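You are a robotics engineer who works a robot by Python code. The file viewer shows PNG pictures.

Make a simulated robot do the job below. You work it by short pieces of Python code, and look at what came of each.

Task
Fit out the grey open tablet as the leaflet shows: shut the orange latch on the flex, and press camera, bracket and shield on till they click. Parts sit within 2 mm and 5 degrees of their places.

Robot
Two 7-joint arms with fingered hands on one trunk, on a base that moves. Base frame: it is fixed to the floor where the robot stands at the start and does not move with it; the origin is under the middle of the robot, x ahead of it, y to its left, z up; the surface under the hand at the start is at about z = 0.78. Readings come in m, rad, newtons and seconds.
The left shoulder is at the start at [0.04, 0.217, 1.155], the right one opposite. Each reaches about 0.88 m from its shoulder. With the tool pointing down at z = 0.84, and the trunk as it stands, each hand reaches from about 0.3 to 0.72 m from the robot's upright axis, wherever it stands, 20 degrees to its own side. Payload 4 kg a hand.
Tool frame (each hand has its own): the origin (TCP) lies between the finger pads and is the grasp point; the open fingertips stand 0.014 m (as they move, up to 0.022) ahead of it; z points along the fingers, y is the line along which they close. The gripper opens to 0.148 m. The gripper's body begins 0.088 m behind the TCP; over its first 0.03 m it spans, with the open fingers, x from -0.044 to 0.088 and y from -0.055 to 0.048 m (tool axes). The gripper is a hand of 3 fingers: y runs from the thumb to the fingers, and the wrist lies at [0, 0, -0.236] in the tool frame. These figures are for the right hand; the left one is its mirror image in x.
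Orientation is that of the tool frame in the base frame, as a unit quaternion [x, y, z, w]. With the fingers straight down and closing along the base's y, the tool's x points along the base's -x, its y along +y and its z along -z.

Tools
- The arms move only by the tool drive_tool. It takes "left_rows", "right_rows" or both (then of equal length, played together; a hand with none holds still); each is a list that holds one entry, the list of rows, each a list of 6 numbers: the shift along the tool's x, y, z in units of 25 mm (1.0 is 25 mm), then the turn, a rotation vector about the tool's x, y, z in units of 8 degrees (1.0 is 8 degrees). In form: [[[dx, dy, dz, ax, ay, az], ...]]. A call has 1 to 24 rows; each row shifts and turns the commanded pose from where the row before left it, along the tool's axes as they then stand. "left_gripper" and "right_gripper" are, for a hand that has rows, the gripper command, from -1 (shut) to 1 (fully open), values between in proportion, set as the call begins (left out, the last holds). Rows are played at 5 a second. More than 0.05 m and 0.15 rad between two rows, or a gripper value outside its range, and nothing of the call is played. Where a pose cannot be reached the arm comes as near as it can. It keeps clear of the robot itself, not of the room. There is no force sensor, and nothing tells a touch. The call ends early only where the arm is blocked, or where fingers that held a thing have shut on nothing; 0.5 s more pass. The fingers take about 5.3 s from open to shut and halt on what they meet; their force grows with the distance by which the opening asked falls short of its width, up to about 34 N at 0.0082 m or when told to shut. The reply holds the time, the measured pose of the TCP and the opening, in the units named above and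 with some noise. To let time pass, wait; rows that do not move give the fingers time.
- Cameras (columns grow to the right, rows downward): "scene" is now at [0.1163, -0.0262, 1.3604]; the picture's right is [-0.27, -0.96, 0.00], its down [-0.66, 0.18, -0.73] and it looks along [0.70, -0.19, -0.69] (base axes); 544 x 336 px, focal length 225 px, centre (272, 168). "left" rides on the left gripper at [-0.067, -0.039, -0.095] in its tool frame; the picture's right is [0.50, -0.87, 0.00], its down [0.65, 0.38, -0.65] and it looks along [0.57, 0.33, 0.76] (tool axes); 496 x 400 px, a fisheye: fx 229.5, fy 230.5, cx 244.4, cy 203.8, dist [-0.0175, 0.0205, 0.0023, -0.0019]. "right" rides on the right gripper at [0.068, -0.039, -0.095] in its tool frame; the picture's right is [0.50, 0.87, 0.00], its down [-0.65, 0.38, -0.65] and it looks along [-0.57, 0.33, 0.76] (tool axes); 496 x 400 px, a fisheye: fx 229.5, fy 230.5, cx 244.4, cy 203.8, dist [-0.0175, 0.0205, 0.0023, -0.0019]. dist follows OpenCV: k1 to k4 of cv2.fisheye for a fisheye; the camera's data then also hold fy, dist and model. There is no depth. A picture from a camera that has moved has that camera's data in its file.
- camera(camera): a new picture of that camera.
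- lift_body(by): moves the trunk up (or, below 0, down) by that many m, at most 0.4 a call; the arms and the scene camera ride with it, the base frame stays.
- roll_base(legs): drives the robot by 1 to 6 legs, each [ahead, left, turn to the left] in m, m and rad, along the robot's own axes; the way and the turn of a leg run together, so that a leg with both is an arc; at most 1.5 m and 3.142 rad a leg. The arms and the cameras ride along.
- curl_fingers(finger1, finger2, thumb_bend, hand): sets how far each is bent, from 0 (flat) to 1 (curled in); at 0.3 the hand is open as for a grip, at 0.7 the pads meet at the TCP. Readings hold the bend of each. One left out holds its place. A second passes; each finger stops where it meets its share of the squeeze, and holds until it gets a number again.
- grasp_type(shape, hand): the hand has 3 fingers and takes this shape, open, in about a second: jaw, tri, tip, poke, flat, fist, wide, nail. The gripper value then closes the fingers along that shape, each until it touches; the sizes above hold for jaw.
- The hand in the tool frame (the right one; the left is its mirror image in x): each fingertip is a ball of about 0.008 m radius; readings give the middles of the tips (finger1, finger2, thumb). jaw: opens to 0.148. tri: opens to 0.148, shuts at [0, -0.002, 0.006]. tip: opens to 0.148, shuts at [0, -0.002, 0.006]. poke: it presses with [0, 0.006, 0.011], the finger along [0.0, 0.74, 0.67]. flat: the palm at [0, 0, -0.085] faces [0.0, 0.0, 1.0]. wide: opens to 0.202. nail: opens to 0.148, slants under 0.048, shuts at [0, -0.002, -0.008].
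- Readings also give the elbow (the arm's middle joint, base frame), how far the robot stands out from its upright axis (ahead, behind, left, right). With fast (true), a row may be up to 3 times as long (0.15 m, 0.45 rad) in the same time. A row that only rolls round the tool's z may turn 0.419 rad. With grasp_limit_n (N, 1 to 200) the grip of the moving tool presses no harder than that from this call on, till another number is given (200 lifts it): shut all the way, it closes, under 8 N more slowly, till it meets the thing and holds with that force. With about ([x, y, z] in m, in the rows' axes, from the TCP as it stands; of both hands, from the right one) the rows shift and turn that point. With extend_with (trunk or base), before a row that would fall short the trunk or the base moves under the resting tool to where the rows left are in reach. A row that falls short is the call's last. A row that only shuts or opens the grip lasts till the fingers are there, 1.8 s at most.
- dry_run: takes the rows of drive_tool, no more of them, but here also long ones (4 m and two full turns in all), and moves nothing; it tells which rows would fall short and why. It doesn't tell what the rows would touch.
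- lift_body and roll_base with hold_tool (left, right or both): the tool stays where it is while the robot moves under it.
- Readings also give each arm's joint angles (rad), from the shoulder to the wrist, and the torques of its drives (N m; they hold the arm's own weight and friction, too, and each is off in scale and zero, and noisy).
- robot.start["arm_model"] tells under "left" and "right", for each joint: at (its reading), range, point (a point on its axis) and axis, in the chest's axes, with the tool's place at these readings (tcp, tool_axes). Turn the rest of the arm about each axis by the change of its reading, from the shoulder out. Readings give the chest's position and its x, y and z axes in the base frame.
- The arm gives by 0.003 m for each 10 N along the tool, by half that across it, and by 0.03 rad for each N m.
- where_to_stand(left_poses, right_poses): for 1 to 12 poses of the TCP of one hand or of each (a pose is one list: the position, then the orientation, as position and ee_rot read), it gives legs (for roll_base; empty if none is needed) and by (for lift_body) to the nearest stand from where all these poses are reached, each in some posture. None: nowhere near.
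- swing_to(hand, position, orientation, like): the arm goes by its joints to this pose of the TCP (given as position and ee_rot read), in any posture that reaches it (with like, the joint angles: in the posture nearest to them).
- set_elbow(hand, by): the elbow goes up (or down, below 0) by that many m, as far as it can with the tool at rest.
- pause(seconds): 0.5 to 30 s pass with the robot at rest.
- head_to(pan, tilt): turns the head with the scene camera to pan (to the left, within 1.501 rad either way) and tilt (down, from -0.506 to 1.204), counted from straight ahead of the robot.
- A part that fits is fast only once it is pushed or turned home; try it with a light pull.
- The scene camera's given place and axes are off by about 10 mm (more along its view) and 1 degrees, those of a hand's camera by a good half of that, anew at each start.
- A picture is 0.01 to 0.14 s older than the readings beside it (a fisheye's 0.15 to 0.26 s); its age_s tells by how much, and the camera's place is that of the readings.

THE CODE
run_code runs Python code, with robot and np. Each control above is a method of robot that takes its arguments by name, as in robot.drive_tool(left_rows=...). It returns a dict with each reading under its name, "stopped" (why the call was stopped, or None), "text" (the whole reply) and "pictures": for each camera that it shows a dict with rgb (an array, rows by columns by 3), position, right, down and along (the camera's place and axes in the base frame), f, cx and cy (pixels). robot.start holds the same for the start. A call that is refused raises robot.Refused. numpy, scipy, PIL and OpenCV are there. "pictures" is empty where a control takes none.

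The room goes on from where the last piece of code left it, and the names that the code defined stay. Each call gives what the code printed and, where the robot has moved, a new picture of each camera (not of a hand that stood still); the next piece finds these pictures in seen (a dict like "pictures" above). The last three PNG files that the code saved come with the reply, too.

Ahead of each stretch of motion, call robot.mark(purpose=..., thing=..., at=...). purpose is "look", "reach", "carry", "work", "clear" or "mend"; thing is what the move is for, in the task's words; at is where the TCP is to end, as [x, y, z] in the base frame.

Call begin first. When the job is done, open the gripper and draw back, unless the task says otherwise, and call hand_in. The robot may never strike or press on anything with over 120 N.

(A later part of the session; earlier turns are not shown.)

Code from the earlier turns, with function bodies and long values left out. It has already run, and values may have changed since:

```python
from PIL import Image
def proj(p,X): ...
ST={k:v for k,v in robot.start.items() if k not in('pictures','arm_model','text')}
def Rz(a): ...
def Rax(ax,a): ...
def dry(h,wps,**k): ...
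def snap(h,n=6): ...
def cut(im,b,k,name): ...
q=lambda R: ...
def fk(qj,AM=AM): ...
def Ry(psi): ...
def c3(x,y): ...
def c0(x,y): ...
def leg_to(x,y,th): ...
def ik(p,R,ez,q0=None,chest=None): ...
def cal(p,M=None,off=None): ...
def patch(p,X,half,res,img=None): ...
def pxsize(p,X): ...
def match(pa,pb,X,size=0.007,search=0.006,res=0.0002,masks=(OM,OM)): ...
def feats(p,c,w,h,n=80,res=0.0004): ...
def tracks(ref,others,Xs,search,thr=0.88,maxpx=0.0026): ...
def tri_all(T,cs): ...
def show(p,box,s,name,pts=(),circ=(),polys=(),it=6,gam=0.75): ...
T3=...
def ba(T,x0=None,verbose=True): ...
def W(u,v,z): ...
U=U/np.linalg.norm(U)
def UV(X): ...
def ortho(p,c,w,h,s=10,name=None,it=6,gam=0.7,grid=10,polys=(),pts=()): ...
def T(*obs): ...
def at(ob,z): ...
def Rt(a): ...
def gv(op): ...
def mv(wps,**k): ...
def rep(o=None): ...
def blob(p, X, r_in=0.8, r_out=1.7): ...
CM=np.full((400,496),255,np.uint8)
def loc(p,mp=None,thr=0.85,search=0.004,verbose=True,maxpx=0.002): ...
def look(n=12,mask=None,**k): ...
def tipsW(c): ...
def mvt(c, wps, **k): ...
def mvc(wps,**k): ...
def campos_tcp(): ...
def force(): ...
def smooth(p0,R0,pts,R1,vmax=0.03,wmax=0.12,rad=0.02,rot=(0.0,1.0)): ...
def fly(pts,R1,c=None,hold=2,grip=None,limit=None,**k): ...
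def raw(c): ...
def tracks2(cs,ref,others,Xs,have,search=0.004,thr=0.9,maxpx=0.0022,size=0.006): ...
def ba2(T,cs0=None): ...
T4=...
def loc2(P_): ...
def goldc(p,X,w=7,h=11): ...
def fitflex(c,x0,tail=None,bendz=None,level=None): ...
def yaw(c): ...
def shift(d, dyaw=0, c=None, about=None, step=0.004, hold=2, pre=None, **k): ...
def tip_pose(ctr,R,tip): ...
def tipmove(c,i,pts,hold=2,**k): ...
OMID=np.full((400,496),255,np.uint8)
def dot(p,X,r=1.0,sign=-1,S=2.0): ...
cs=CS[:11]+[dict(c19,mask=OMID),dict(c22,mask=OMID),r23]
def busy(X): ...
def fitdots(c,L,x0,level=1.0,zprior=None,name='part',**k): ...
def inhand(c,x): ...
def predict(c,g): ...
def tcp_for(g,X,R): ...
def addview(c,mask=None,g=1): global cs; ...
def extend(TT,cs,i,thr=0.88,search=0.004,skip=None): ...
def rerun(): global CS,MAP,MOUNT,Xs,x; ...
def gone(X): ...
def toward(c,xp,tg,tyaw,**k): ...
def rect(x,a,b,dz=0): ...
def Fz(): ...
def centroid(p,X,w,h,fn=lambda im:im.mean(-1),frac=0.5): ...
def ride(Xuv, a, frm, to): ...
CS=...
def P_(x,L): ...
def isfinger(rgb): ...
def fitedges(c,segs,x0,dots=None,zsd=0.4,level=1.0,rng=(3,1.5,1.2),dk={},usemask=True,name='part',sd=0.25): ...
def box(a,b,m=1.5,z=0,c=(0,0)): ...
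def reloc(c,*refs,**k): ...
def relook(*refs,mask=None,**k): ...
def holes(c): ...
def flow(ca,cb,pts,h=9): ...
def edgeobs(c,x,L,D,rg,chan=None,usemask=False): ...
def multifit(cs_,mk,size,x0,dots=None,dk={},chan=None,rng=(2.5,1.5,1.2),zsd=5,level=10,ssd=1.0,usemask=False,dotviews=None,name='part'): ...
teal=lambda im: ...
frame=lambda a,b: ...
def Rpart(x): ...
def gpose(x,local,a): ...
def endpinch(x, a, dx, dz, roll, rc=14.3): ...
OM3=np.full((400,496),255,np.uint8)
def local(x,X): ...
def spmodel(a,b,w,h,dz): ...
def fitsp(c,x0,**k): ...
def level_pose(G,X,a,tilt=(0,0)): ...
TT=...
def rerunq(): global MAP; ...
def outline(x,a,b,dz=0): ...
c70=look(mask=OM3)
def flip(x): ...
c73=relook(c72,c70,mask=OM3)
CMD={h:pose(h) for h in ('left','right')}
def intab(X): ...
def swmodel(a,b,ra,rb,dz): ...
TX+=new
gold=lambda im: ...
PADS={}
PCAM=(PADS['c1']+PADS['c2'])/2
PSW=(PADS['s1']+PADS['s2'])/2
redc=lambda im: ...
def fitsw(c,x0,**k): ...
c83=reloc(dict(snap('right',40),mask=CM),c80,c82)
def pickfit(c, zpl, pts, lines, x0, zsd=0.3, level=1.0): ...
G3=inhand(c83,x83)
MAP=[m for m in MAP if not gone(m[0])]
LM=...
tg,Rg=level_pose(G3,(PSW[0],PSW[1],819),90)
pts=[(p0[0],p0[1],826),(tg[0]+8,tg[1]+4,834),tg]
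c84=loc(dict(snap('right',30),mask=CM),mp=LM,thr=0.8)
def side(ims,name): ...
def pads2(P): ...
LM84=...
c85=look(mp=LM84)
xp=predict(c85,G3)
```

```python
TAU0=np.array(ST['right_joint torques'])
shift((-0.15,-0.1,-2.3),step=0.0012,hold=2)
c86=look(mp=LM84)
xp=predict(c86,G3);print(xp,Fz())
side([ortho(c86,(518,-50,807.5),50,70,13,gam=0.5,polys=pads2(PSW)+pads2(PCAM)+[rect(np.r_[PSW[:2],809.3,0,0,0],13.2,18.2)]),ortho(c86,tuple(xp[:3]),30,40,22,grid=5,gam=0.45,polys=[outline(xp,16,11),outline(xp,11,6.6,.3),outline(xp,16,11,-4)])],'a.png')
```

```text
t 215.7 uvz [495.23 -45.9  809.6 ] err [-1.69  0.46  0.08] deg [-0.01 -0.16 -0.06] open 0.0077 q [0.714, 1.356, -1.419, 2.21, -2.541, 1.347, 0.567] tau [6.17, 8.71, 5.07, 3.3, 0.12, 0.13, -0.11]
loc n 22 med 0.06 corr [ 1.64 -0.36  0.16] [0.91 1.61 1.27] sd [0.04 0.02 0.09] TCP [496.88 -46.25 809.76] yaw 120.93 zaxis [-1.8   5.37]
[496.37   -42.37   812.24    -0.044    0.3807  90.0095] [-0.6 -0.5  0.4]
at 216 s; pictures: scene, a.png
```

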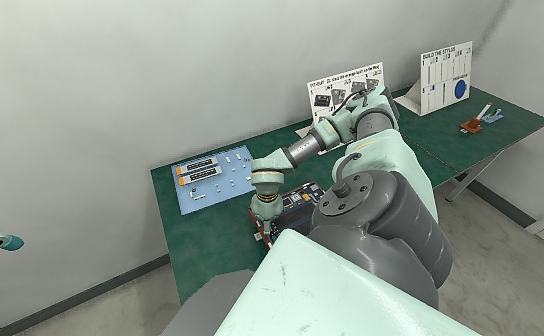

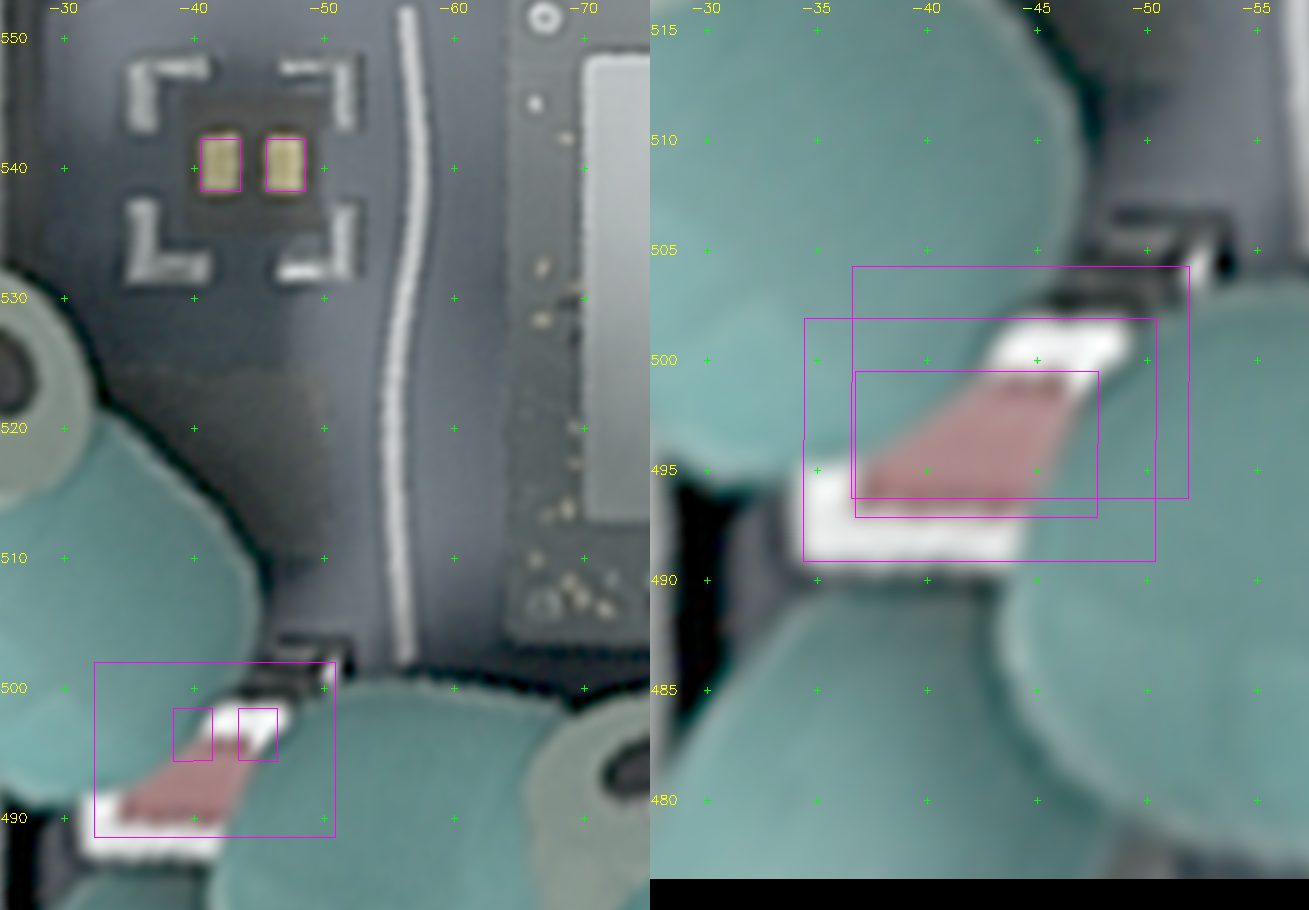

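```python
p0=UV(c86['tcp'][0])
robot.mark(purpose='clear',thing='switch',at=list(W(p0[0],p0[1],828)))
mvc([],grip=gv(0.02),hold=1)
c87=look(mp=LM84,mask=OMID)
x87=fitsw(c87,np.r_[PSW[:2],811.4,0,0,90],zsd=1,level=2)
ortho(c87,(*PSW[:2],811.4),40,40,20,'a.png',grid=5,gam=0.5,polys=[outline(np.r_[PSW[:2],811.4,0,0,90],16,11)])
# camera module on the tray
def cammodel(a,h,r,dz):
    t=np.radians(np.arange(0,361,30));P=[[r*np.cos(k),r*np.sin(k),dz] for k in t]
    return [([a/2,-5,0],[a/2,5,0]),([-a/2,-5,-h],[-a/2,5,-h]),([-5,-a/2,-h],[5,-a/2,-h])]+list(zip(P[:-1],P[1:]))
xc0=np.r_[754.3,126.9,789,0,0,-15]
circ=lambda x,r,dz:list(P_(x,[[r*np.cos(k),r*np.sin(k),dz] for k in np.radians(np.arange(0,360,15))]))
Image.fromarray(np.hstack([ortho(c,(754,126,789),30,30,15,grid=5,gam=0.45,polys=[outline(xc0,13,13),outline(xc0,13,13,-4),circ(xc0,5,1.2)])[0] for c in (CS[3],c70,c73)])).save('b.png')
```

```text
t 216.8 uvz [495.61 -45.73 809.4 ] err [-1.31  0.63 -0.12] deg [-0.01 -0.16 -0.06] open 0.0199 q [0.714, 1.354, -1.419, 2.208, -2.541, 1.347, 0.565] tau [6.15, 9.28, 5.53, 3.2, 0.04, 0.1, -0.06]
loc n 20 med 0.08 corr [ 1.72 -0.34 -0.14] [0.37 2.43 1.23] sd [0.05 0.03 0.1 ] TCP [497.32 -46.07 809.26] yaw 120.93 zaxis [-2.62  4.83]
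part [496.21 -41.56 810.76  -0.96   3.43  90.02  16.34  10.88  10.6    6.34   0.26] sd [0.36 0.24 0.51 0.65 0.59 0.43] n [55] med 0.1
at 217 s; pictures: scene, right, a.png, b.png
```

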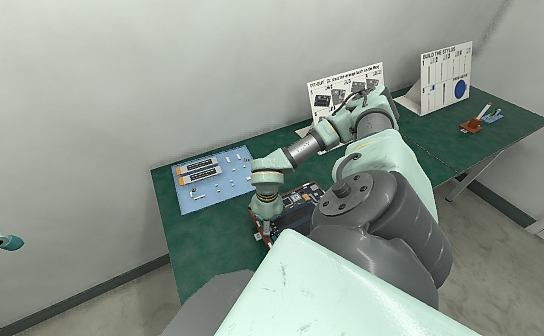

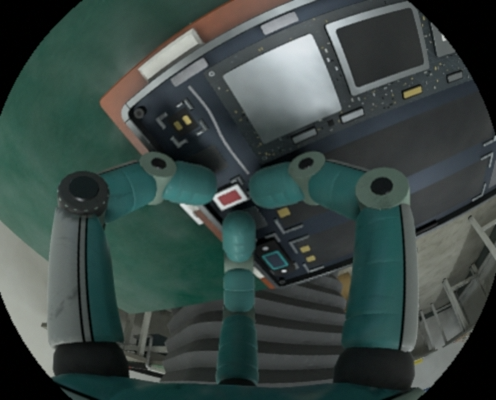

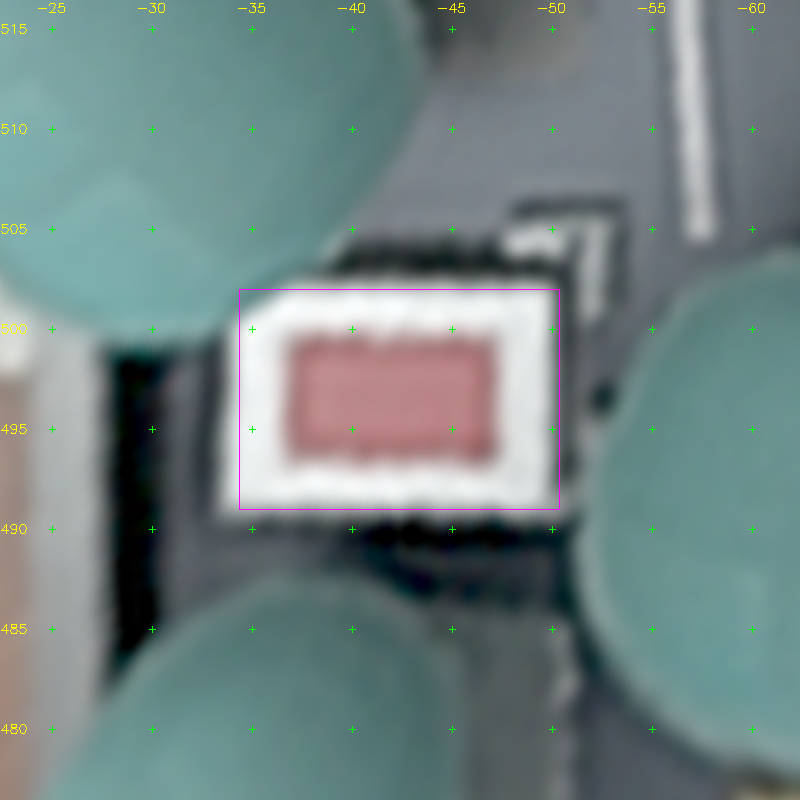

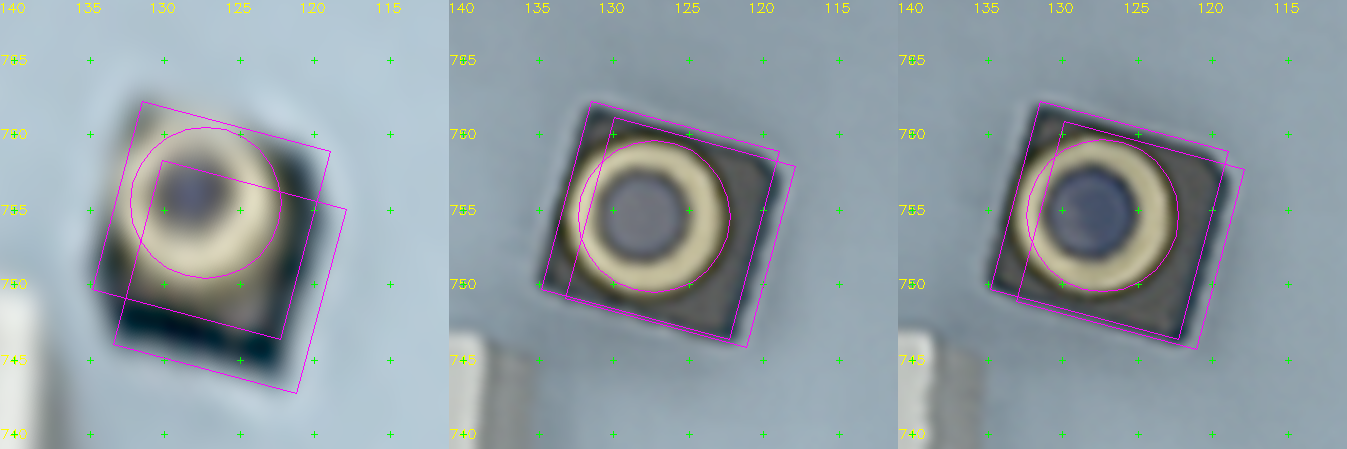

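```python
xc0=np.r_[754.1,127.3,789,0,0,-15]
tg,Rg=gpose(xc0,[0,3.5,15],180);p0=UV(c87['tcp'][0])
robot.mark(purpose='reach',thing='camera',at=list(W(tg[0],tg[1],786.5)))
pts=[(p0[0],p0[1],834),(tg[0]-10,tg[1]-6,826),tg]
CMD['right']=(c87['tcp'][0].copy(),c87['tcp'][1].copy())
wps=smooth(*CMD['right'],[W(*p) for p in pts],Rg,vmax=0.04,rad=0.014,wmax=0.14,rot=(0.06,0.95));o=dry('right',wps,step=0.049,astep=0.149)
if 'every row' in o['text']:
    fly(pts,Rg,c=c87,vmax=0.04,rad=0.014,wmax=0.14,rot=(0.06,0.95),grip=gv(0.023),hold=3)
    c88=look(mask=OMID)
    ortho(c88,(760,120,789),120,100,8,'a.png',polys=[outline(xc0,12.5,12.5)]);
```

```text
13 every row is in reach
right fingertips at the last pose, as now bent (base frame): [[0.775, -0.027, 0.814], [0.748, -0.015, 0.813], [0.774, 0.005, 0.814]]
t 220.1 uvz [754.46 130.59 804.3 ] err [-0.54 -0.09  0.3 ] deg [-0.01 -0.34 -0.36] open 0.0228 q [1.171, 0.641, -1.494, 0.969, -2.182, 1.482, -0.871] tau [17.1, 2.84, 5.82, 1.89, -0.01, -0.03, -0.04]
loc n 11 med 0.79 corr [ 0.3  -0.7   0.13] [-0.08  1.6  -1.2 ] sd [0.13 0.13 0.27] TCP [754.76 129.9  804.43] yaw 164.57 zaxis [ 4.4  -0.34]
at 220 s; pictures: scene, right, a.png
```

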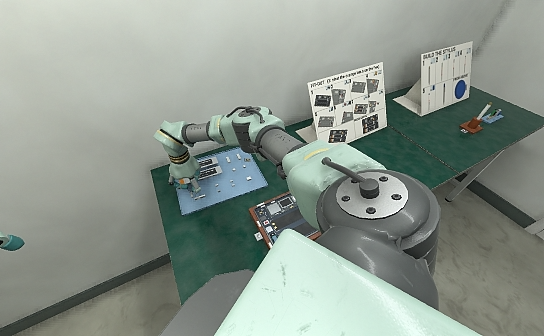

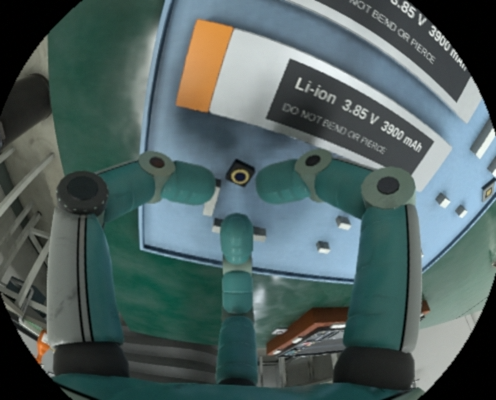

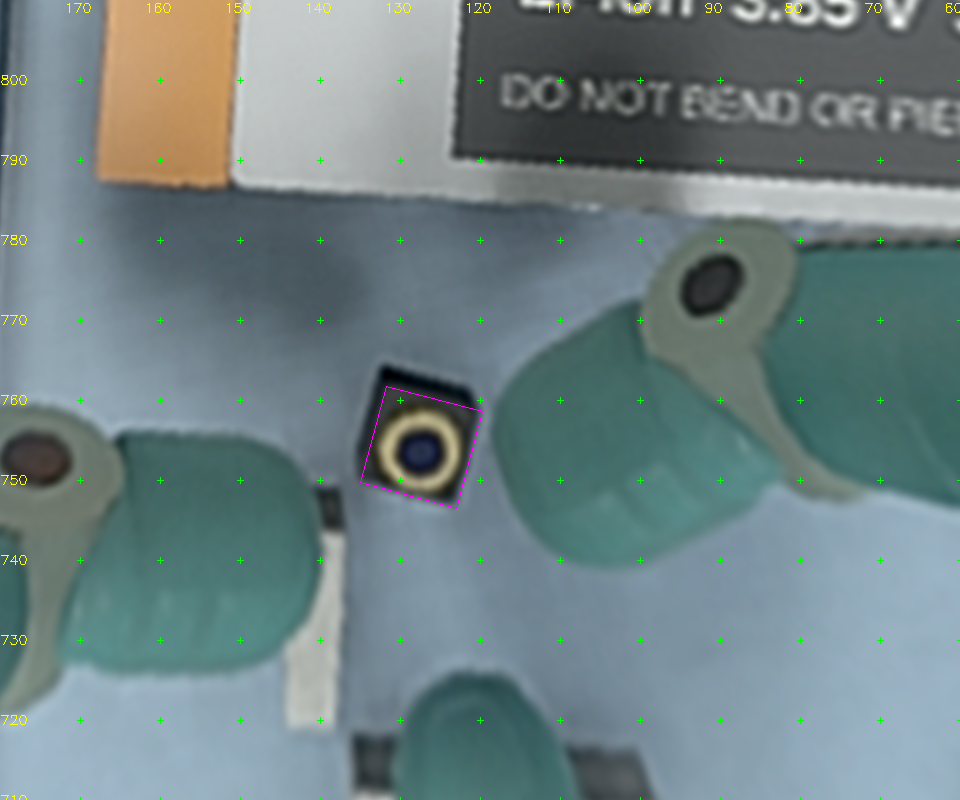

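```python
i=addview(c88,g=5)
print(i,extend(TT,cs,i,skip=gone),extend(TX,cs,i,skip=gone),extend(T3,cs,i,skip=gone),extend(T4,cs,i,skip=gone))
F=feats(c88,W(835,85,797),0.17,0.1,60)
new=tracks2(cs,i,[3,4,7,9,13,15],F,[t for t in TT+TX if t[1][-1][0]==i],search=0.004,thr=0.85)
for t in new: print(UV(t[0]),[k for k,_ in t[1]])
TX+=new;rerunq()
c88=loc(dict(raw(c88),mask=OMID))
c70=loc(dict(raw(c70),mask=OM3))
Image.fromarray(np.hstack([ortho(c,(754,127,789),30,30,15,grid=5,gam=0.45,polys=[outline(xc0,12.5,12.5),outline(xc0,12.5,12.5,-4),circ(xc0,5,1.5)])[0] for c in (CS[3],c70,c88)])).save('b.png')
```

```text
21 0 0 0 0
[812.84 114.3  797.33] [21, 3, 4]
[819.63 121.13 797.55] [21, 3, 4, 7]
[811.29  86.58 797.65] [21, 4]
[812.47 105.24 797.61] [21, 3]
[809.3   51.21 797.65] [21, 4, 7]
[810.88  77.8  797.59] [21, 4]
[808.5   38.46 797.61] [21, 4, 7]
[810.09  64.71 797.64] [21, 4, 7]
[847.07  25.67 797.56] [21, 9, 13, 15]
[814.06  26.49 797.58] [21, 4, 7]
[795.09 122.81 797.96] [21, 3, 4]
[811.66  94.44 797.48] [21, 3, 4]
[825.99 146.98 797.67] [21, 3]
[854.66  56.6  797.45] [21, 4, 9, 15]
[791.73 149.04 796.19] [21, 3, 4]
[792.97 163.54 796.26] [21, 3]
[817.23   5.57 797.41] [21, 3, 7, 13]
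[ -3.3635   6.2975   3.5891 -11.6709   1.0136   5.8763]  [' [ 0.42  0.16  0.1  -0.5   0.1  -0.11]] ', 'med 0.09853490837101514 n per view [74 27 68 30 62 37 35 40 31 33 30 56 46 44 40 15 33 16 15 25 29 17]']
loc n 25 med 0.07 corr [ 0.12 -0.8   0.25] [-0.    1.15  0.04] sd [0.05 0.05 0.15] TCP [754.58 129.79 804.55] yaw 164.65 zaxis [ 4.84 -0.25]
loc n 9 med 0.36 corr [ 0.53 -1.01  0.38] [-0.31  0.26  1.27] sd [0.09 0.09 0.17] TCP [730.87 174.49 806.68] yaw 64.49 zaxis [-11.62 122.04]
at 220 s; pictures: b.png
```

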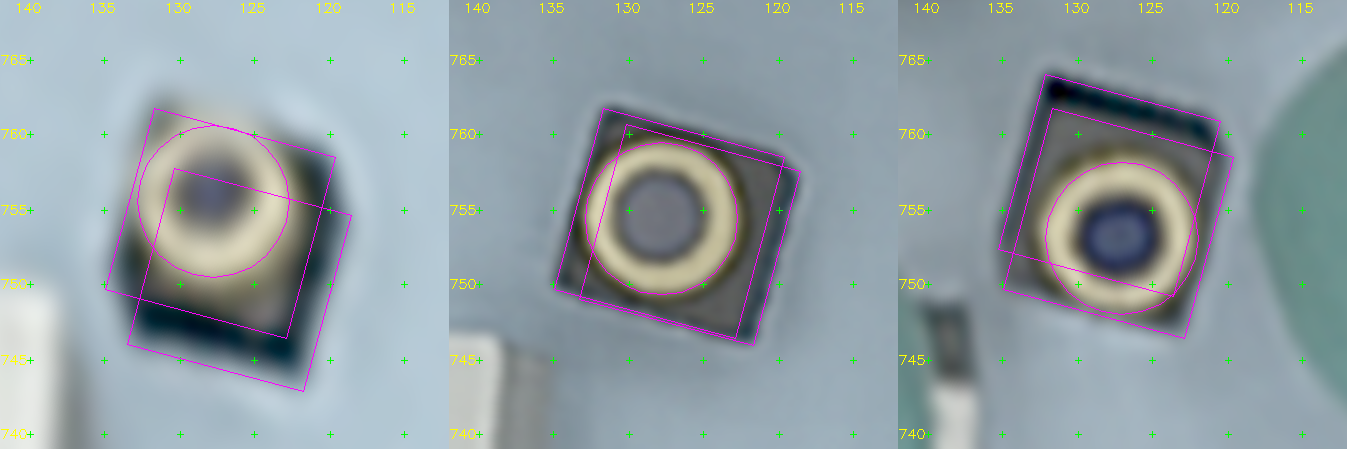

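```python
xc=np.r_[754.1,127.35,788.8,0,0,-15]
tg,Rg=gpose(xc,[0,3.3,-2.6],180)
fly([(tg[0],tg[1],tg[2]+7),tg],Rg,c=c88,vmax=0.006,rad=0.004,hold=2)
c89=relook(c88,mask=OMID)
print(local(xc,c89['tcp'][0]),[local(xc,t) for t in tipsW(c89)])
cpoly=lambda x:[outline(x,12.5,12.5),outline(x,12.5,12.5,-3.7),circ(x,5,1.7),circ(x,3,1.7)]
ortho(c89,(754,127,789),40,40,20,'a.png',grid=5,gam=0.45,polys=cpoly(xc));
```

```text
t 222.0 uvz [755.62 130.91 788.2 ] err [0.67 0.38 2.  ] deg [0.12 0.11 0.  ] open 0.0229 q [1.145, 0.609, -1.487, 0.897, -2.164, 1.449, -0.906] tau [16.69, 2.97, 5.32, 1.42, -0.03, -0.27, -0.11]
loc n 5 med 0.27 corr [-0.23 -0.53 -0.41] [-0.23 -0.9  -2.38] sd [0.09 0.07 0.14] TCP [755.39 130.38 787.79] yaw 164.87 zaxis [-1.02  1.84]
[ 0.47  3.26 -1.01] [array([15.65, -7.39,  6.45]), array([-16.15,  -7.11,   6.99]), array([ 0.42, 22.85,  7.62])]
at 222 s; pictures: scene, right, a.png
```

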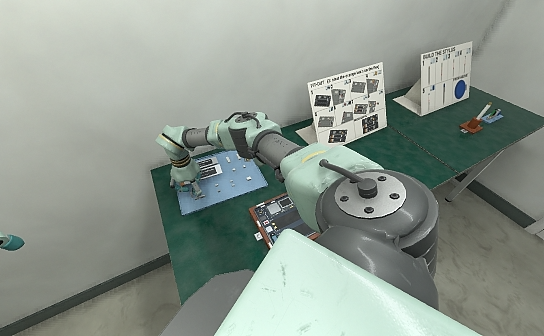

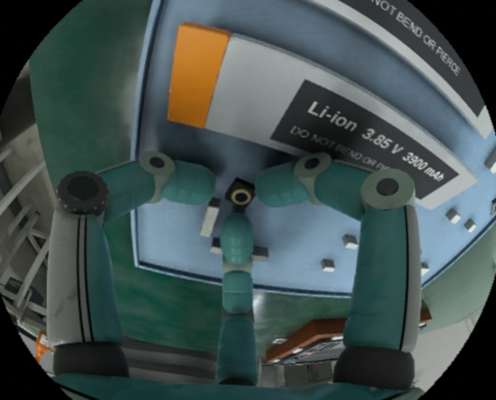

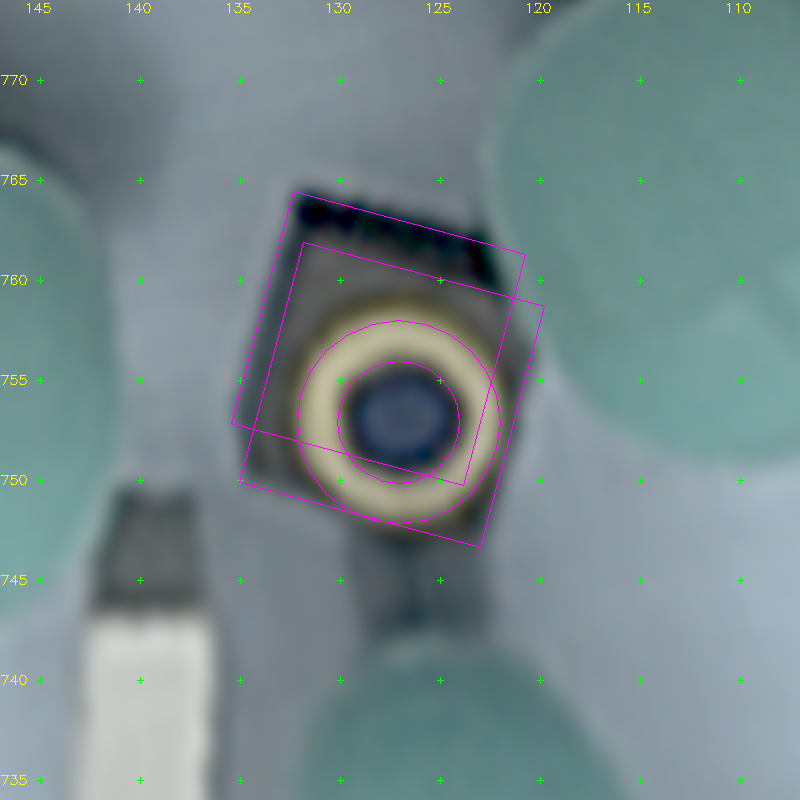

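```python
TAU0=np.array(ST['right_joint torques'])
shift((-0.3,0.4,-1.3),hold=2)
c90=relook(c88,c89,mask=OMID)
print(local(xc,c90['tcp'][0]),[local(xc,t) for t in tipsW(c90)],Fz())
ortho(c90,(754,127,789),40,40,20,'a.png',grid=5,gam=0.45,polys=cpoly(xc));
```

```text
t 222.8 uvz [755.76 131.24 787.4 ] err [1.11 0.31 2.5 ] deg [ 0.11 -0.12 -0.11] open 0.023 q [1.143, 0.607, -1.487, 0.897, -2.166, 1.447, -0.901] tau [16.19, 2.42, 5.44, 1.02, -0.11, -0.61, -0.15]
loc n 15 med 0.63 corr [-1.05 -0.83 -0.09] [ 2.01  1.13 -2.19] sd [0.06 0.04 0.07] TCP [754.71 130.41 787.31] yaw 164.77 zaxis [0.96 3.92]
[-0.2   3.12 -1.49] [array([14.95, -7.57,  5.96]), array([-16.84,  -7.25,   6.47]), array([-0.22, 22.68,  7.19])] [-4.2 -2.   4.7]
at 223 s; pictures: scene, a.png
```

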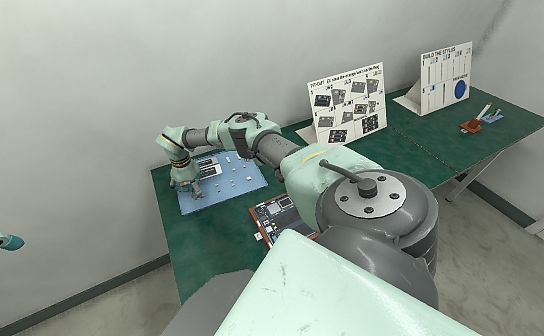

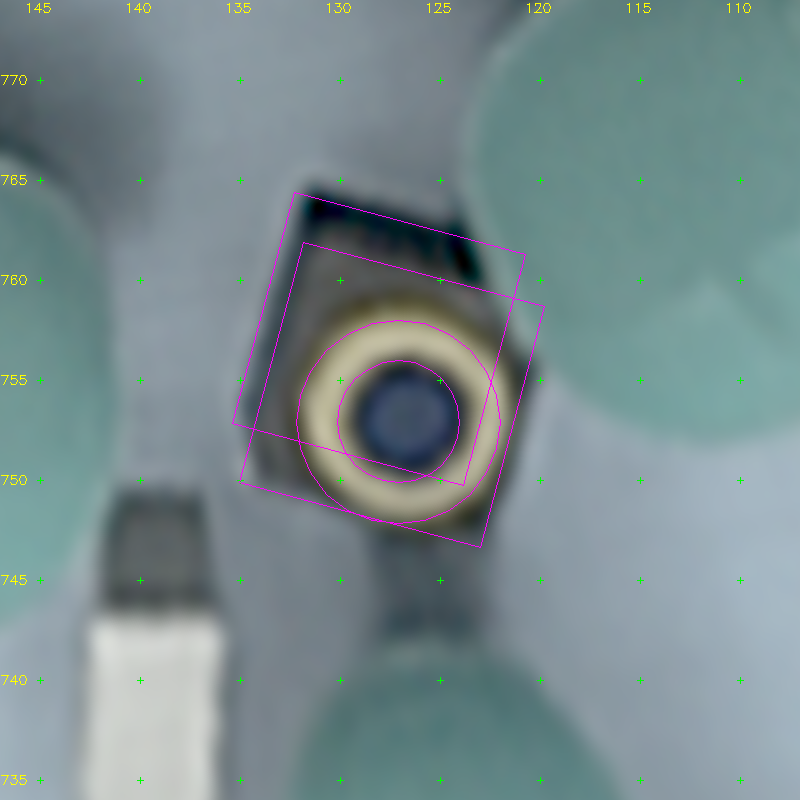

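```python
for X,uv in c90['ob']: print(UV(X),np.round(proj(c90,X)-uv,2))
Image.fromarray(np.vstack([show(c,(200,110,480,230),5,None) for c in (c88,c90)])).save('a.png')
d=c90['rgb'].astype(int)-c89['rgb'].astype(int)
Image.fromarray(np.clip(128+2*d,0,255).astype(np.uint8)).resize((992,800)).save('b.png')
print(np.round(c88['tips']*1e3,1),np.round(c90['tips']*1e3,1))
```

```text
[802.25 119.9  797.49] [ 0.18 -5.4 ]
[724.59 143.52 793.17] [-0.63 -0.01]
[776.73 -35.82 793.25] [ 0.02 -0.03]
[776.73 -35.82 793.25] [ 0.15 -0.09]
[670.84 189.14 787.99] [-0.02 -0.02]
[670.84 189.14 787.99] [-0.28  0.03]
[724.49 143.62 793.53] [-0.61 -0.02]
[812.75 114.23 797.39] [ 0.17 -9.8 ]
[819.62 121.03 797.65] [ -0.06 -10.83]
[811.23  86.43 797.68] [-0.7 -9.5]
[812.39 105.19 797.65] [ 0.03 -9.43]
[810.82  77.64 797.63] [-0.68 -9.05]
[811.62  94.23 797.49] [-0.01 -9.3 ]
[792.88 163.4  796.44] [0.02 0.15]
[792.88 163.4  796.44] [0.18 0.08]
[[ 17.4   9.7  -7.4]
 [-16.6  10.4  -8. ]
 [ -0.1 -19.6  -8.6]] [[ 15.2  10.6  -7.5]
 [-16.6  10.4  -8. ]
 [ -0.1 -19.6  -8.6]]
at 223 s; pictures: a.png, b.png
```

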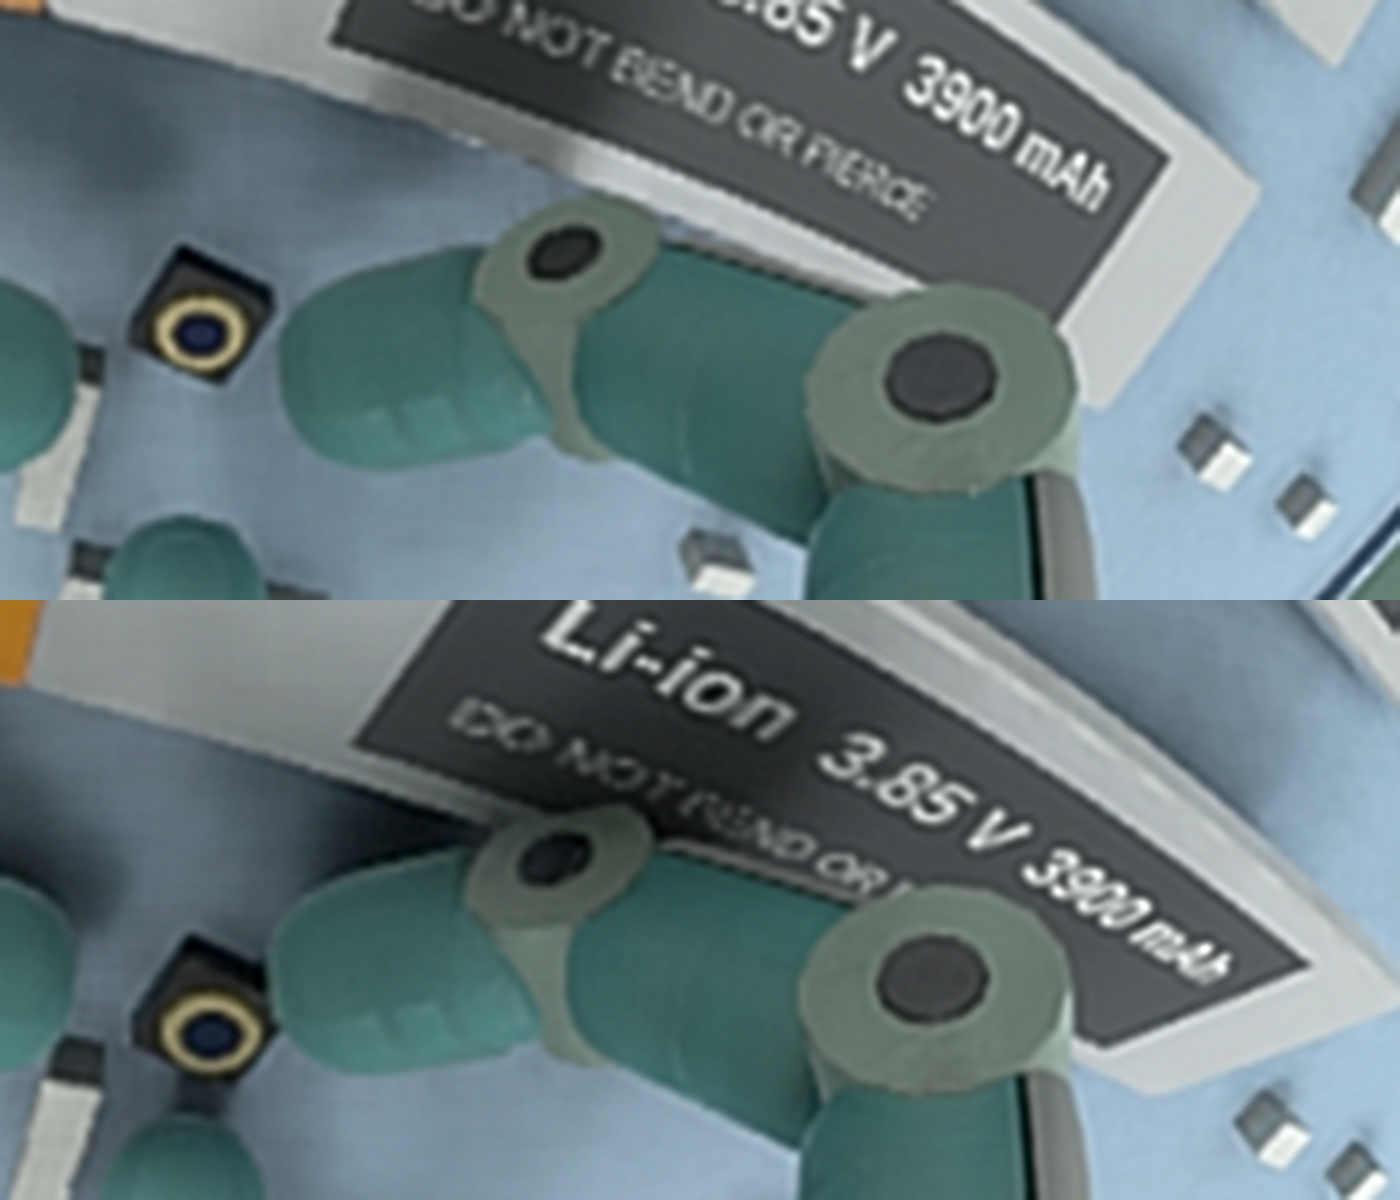

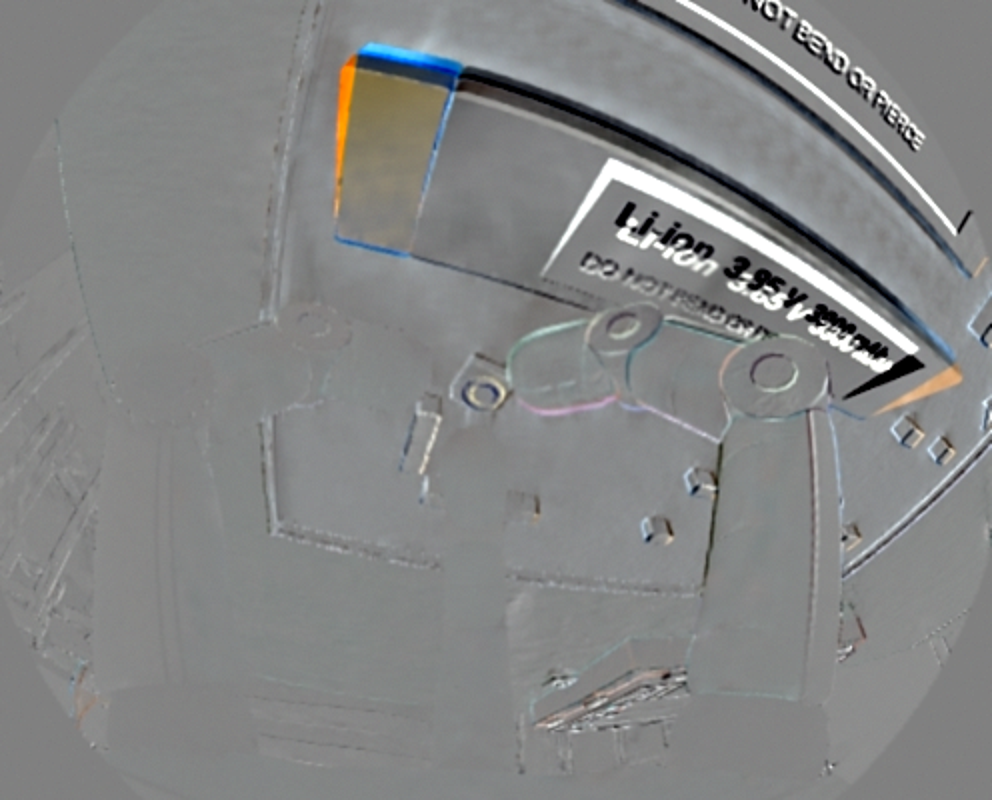

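```python
robot.mark(purpose='mend',thing='battery',at=list(W(754.9,130.6,790.5)))
shift((0,0,5.2),step=0.0007,hold=2)
c91=relook(c88,mask=OMID)
for X,uv in c91['ob']: print(UV(X),np.round(proj(c91,X)-uv,2))
print(local(xc,c91['tcp'][0]),[local(xc,t) for t in tipsW(c91)])
side([ortho(c,(800,90,797.5),170,110,4,gam=0.7) for c in (c88,c91)],'a.png')
```

```text
t 225.6 uvz [753.94 129.58 791.7 ] err [-0.71 -1.36  1.6 ] deg [0.12 0.11 0.  ] open 0.0234 q [1.15, 0.62, -1.491, 0.918, -2.164, 1.457, -0.901] tau [18.24, 3.7, 5.34, 1.89, -0.01, 0.15, -0.01]
loc n 17 med 0.04 corr [ 0.79  1.05 -1.43] [ 0.84 -0.22  1.62] sd [0.05 0.05 0.1 ] TCP [754.73 130.62 790.27] yaw 165.10 zaxis [-1.71  2.91]
[794.8  122.47 797.97] [-0.01  0.26]
[802.25 119.9  797.49] [0.16 0.04]
[814.78  26.4  797.72] [ 0.02 -0.01]
[819.31   5.82 796.58] [-0.02 -0.35]
[814.18  26.69 797.78] [0.02 0.  ]
[670.84 189.14 787.99] [-0.53 -0.14]
[814.53  26.72 797.7 ] [ 0.01 -0.02]
[812.75 114.23 797.39] [-0.06 -0.07]
[819.62 121.03 797.65] [-0.12  0.09]
[811.23  86.43 797.68] [0.04 0.02]
[812.39 105.19 797.65] [-0.   -0.03]
[810.82  77.64 797.63] [ 0.   -0.02]
[810.06  64.48 797.68] [ 0.02 -0.04]
[814.03  26.24 797.64] [-0.01 -0.01]
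[795.05 122.68 798.06] [0.01 0.22]
[811.62  94.23 797.49] [-0.01  0.01]
[792.88 163.4  796.44] [ 0.03 -0.24]
[-0.24  3.33  1.47] [array([16.1 , -6.86,  9.31]), array([-16.8 ,  -7.12,   9.49]), array([-0.45, 23.21,  9.42])]
at 226 s; pictures: scene, right, a.png
```

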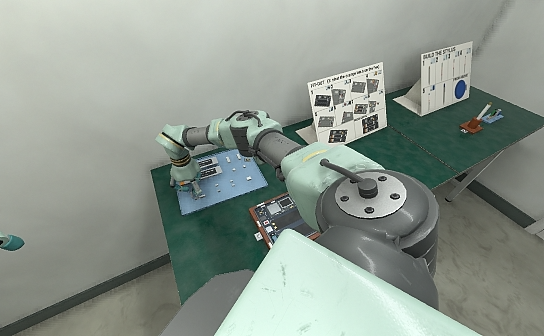

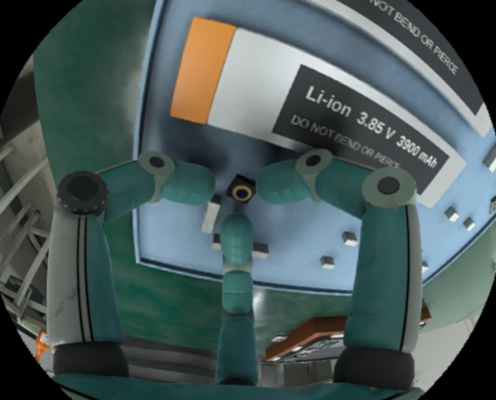

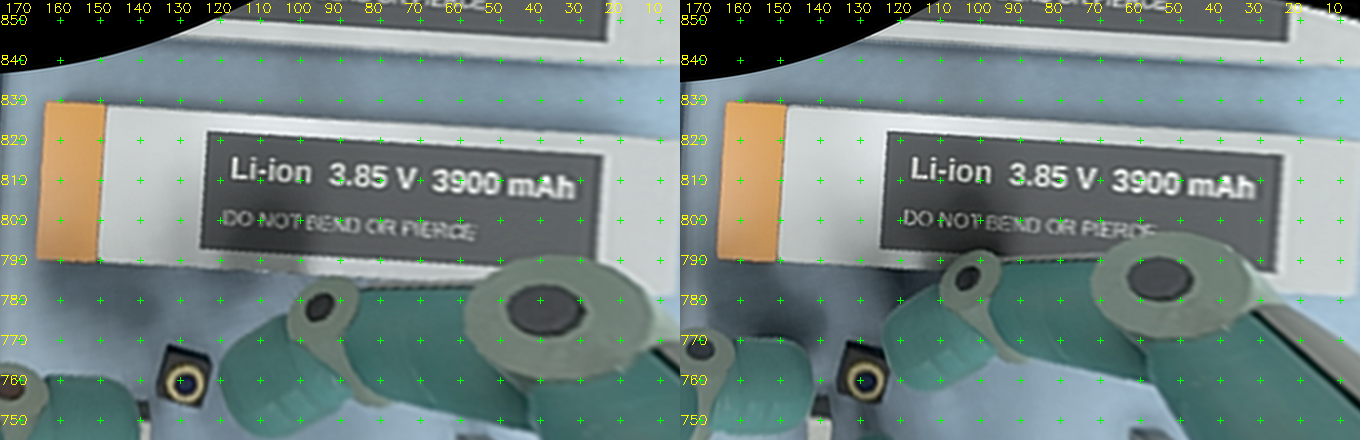

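```python
robot.mark(purpose='reach',thing='camera',at=list(W(754.9,130.2,786.3)))
tg=tuple(P_(xc,[0,2.9,-2.4])[0]);Rg=Rpart(xc)@Rax(U,-3.5)@Rt(180)
print([UV(Rg@np.array(t)*1e-3) for t in ([12.5,7.2,-8],[-12.5,7.2,-8],[0,-14.5,-8])])
CMD['right']=(c91['tcp'][0].copy(),c91['tcp'][1].copy());TAU0=np.array(ST['right_joint torques'])
mvc([(W(tg[0],tg[1],790),Rg,0.0004),(W(*tg),Rg,0.0013)],grip=gv(0.0135),hold=2)
c92=relook(c88,c91,mask=CM)
print(np.round([np.linalg.norm(proj(c92,X)-uv) for X,uv in c92['ob']],1))
print(local(xc,c92['tcp'][0]),[local(xc,t) for t in tipsW(c92)],Fz())
ortho(c92,(754,127,789),40,40,20,'a.png',grid=5,gam=0.45,polys=cpoly(xc));
```

```text
[array([10.34, -9.71,  8.42]), array([-13.81,  -3.23,   8.42]), array([ 3.87, 14.45,  7.1 ])]
t 227.1 uvz [755.97 130.16 788.  ] err [1.12 0.01 1.6 ] deg [-0.02  0.03  0.23] open 0.0132 q [1.168, 0.564, -1.531, 0.834, -2.178, 1.501, -0.932] tau [17.71, 2.46, 5.31, 1.56, -0.03, -0.04, -0.01]
loc n 43 med 0.07 corr [-1.22 -0.67 -0.47] [-0.44 -0.26 -0.84] sd [0.04 0.04 0.06] TCP [754.74 129.49 787.53] yaw 165.18 zaxis [-15.92 -59.86]
[0.3 0.4 0.6 0.  0.  0.1 0.1 0.5 0.3 0.2 0.1 0.1 0.1 0.4 0.2 0.4 0.2 0.  0.1 0.1 0.5 0.1 0.1 0.1 0.  0.1 0.  0.  0.  0.1 0.1 0.  0.1 0.1 0.  0.  0.1 0.4 0.3
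 0.  0.  0.5 0.4]
[ 0.07  2.24 -1.27] [array([13.09, -4.11,  7.24]), array([-13.01,  -5.03,   6.6 ]), array([-0.08, 17.36,  5.11])] [-6.3 -3.4  7.1]
at 227 s; pictures: scene, right, a.png
```

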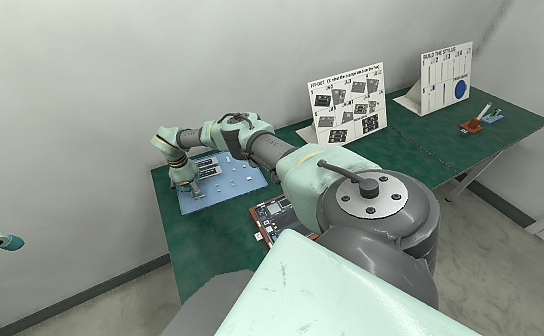

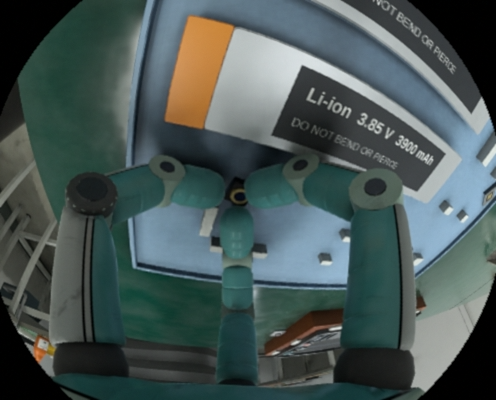

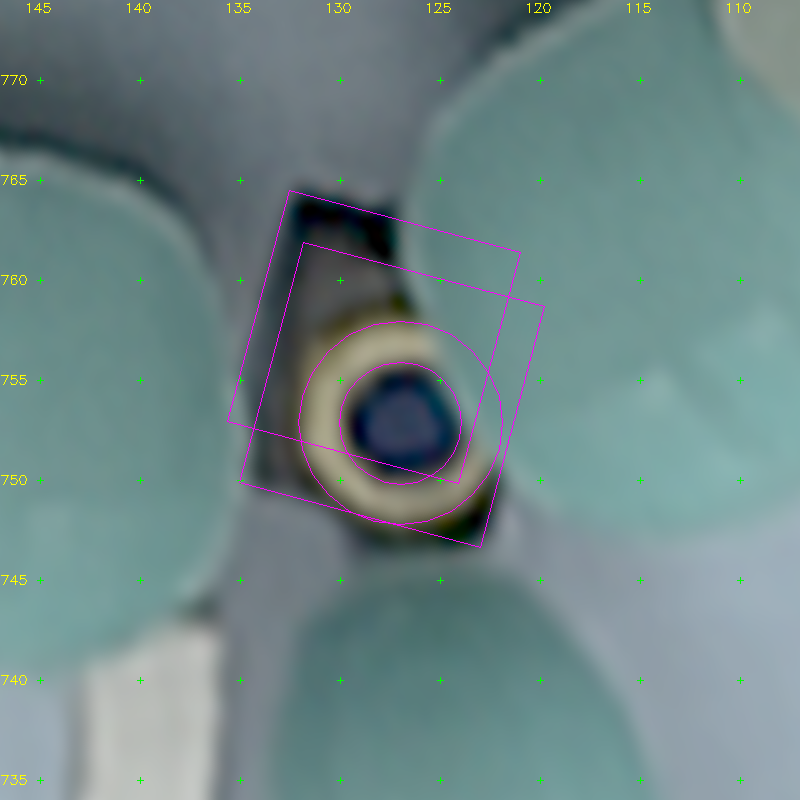

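```python
shift((0.2,0.8,-1.0),hold=1)
c93=relook(c88,c92,mask=CM)
print(local(xc,c93['tcp'][0]),[local(xc,t) for t in tipsW(c93)])
if local(xc,c93['tcp'][0])[2]<-1.9:
    mvc([],grip=-1,limit=5,hold=2)
    c94=reloc(dict(snap('right',40),mask=CM),c88,c92)
    print(local(xc,c94['tcp'][0]),[local(xc,t) for t in tipsW(c94)])
    ortho(c94,(754,127,789),40,40,20,'a.png',grid=5,gam=0.45,polys=cpoly(xc));
```

```text
t 227.7 uvz [755.54 131.91 787.1 ] err [0.49 0.96 1.7 ] deg [-0.14  0.03  0.12] open 0.013 q [1.168, 0.56, -1.531, 0.829, -2.178, 1.499, -0.934] tau [17.86, 2.13, 5.03, 1.28, 0.15, -0.09, -0.08]
loc n 45 med 0.06 corr [-0.95 -1.65 -0.12] [ 0.83 -0.49  1.17] sd [0.03 0.04 0.05] TCP [754.58 130.27 786.98] yaw 165.18 zaxis [-15.71 -60.59]
[-0.29  2.94 -1.82] [array([12.73, -3.39,  6.7 ]), array([-12.67,  -4.44,   5.75]), array([-0.44, 18.07,  4.54])]
at 228 s; pictures: scene
```

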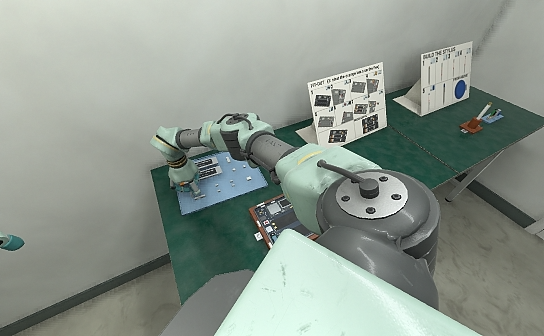

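```python
mvc([],grip=-1,limit=5,hold=2)
c94=reloc(dict(snap('right',40),mask=CM),c88,c92)
print(local(xc,c94['tcp'][0]),[local(xc,t) for t in tipsW(c94)])
ortho(c94,(754,127,789),40,40,20,'a.png',grid=5,gam=0.45,polys=cpoly(xc));
```

```text
t 229.2 uvz [755.78 132.26 787.5 ] err [0.73 1.31 2.1 ] deg [0.1  0.14 0.11] open 0.0032 q [1.168, 0.559, -1.531, 0.827, -2.178, 1.499, -0.935] tau [16.45, 1.81, 4.86, 1.04, 0.14, -0.04, -0.08]
loc n 45 med 0.08 corr [-0.99 -1.04 -0.22] [-1.77 -3.89  3.47] sd [0.04 0.04 0.06] TCP [754.78 131.23 787.28] yaw 165.31 zaxis [-14.03 -59.15]
[-0.34  3.92 -1.52] [array([10.07, -0.23,  6.66]), array([-9.83, -1.64,  6.72]), array([-0.2 , 11.97,  5.5 ])]
at 229 s; pictures: scene, right, a.png
```

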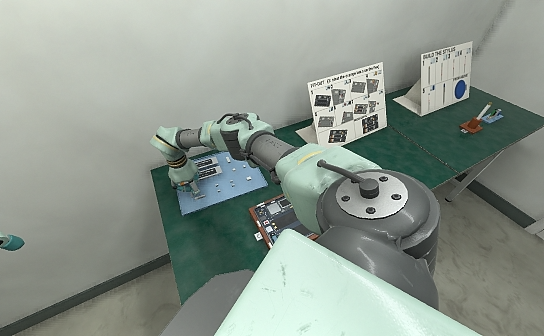

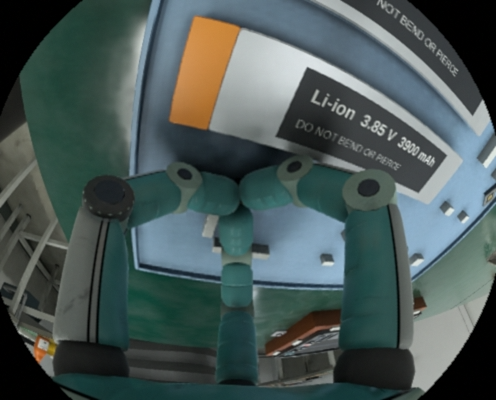

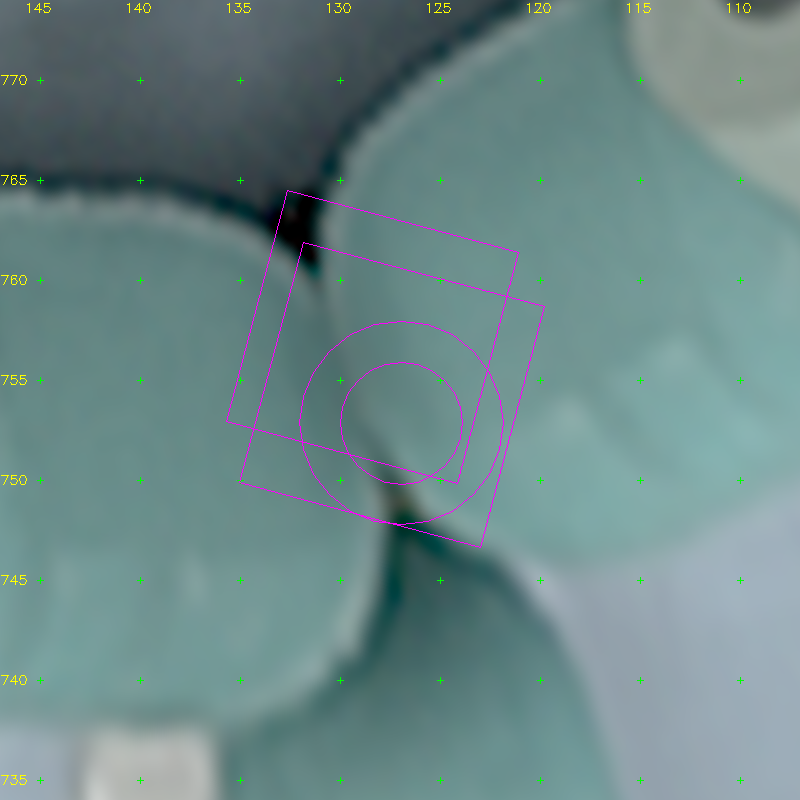

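```python
robot.mark(purpose='carry',thing='camera',at=list(W(PCAM[0],PCAM[1]-3.9,810.5)))
G4=inhand(c94,xc)
shift((0,0,18),c=c94,step=0.004,hold=2)
c95=reloc(dict(snap('right',40),mask=CM),c88,c92)
xp=predict(c95,G4);print(xp,[local(xp,t) for t in tipsW(c95)])
side([ortho(c95,tuple(xp[:3]),30,30,22,grid=5,gam=0.45),ortho(c95,tuple(xp[:3]),30,30,22,grid=5,gam=0.45,polys=cpoly(xp))],'a.png')
```

```text
t 230.7 uvz [754.93 131.9  804.5 ] err [ 0.15  0.67 -0.78] deg [ 0.1   0.22 -0.2 ] open 0.0028 q [1.197, 0.586, -1.541, 0.89, -2.183, 1.532, -0.916] tau [18.93, 2.93, 5.3, 1.41, 0.08, 0.13, -0.12]
loc n 54 med 0.11 corr [-0.16 -0.97 -1.01] [ 0.23 -1.01  3.4 ] sd [0.04 0.04 0.11] TCP [754.77 130.93 803.49] yaw 165.31 zaxis [-16.91 -57.16]
[754.09   127.05   805.01     0.1143   0.1649 -15.0037] [array([10.07, -0.23,  6.66]), array([-9.82, -1.64,  6.71]), array([-0.19, 11.96,  5.5 ])]
at 231 s; pictures: scene, right, a.png
```

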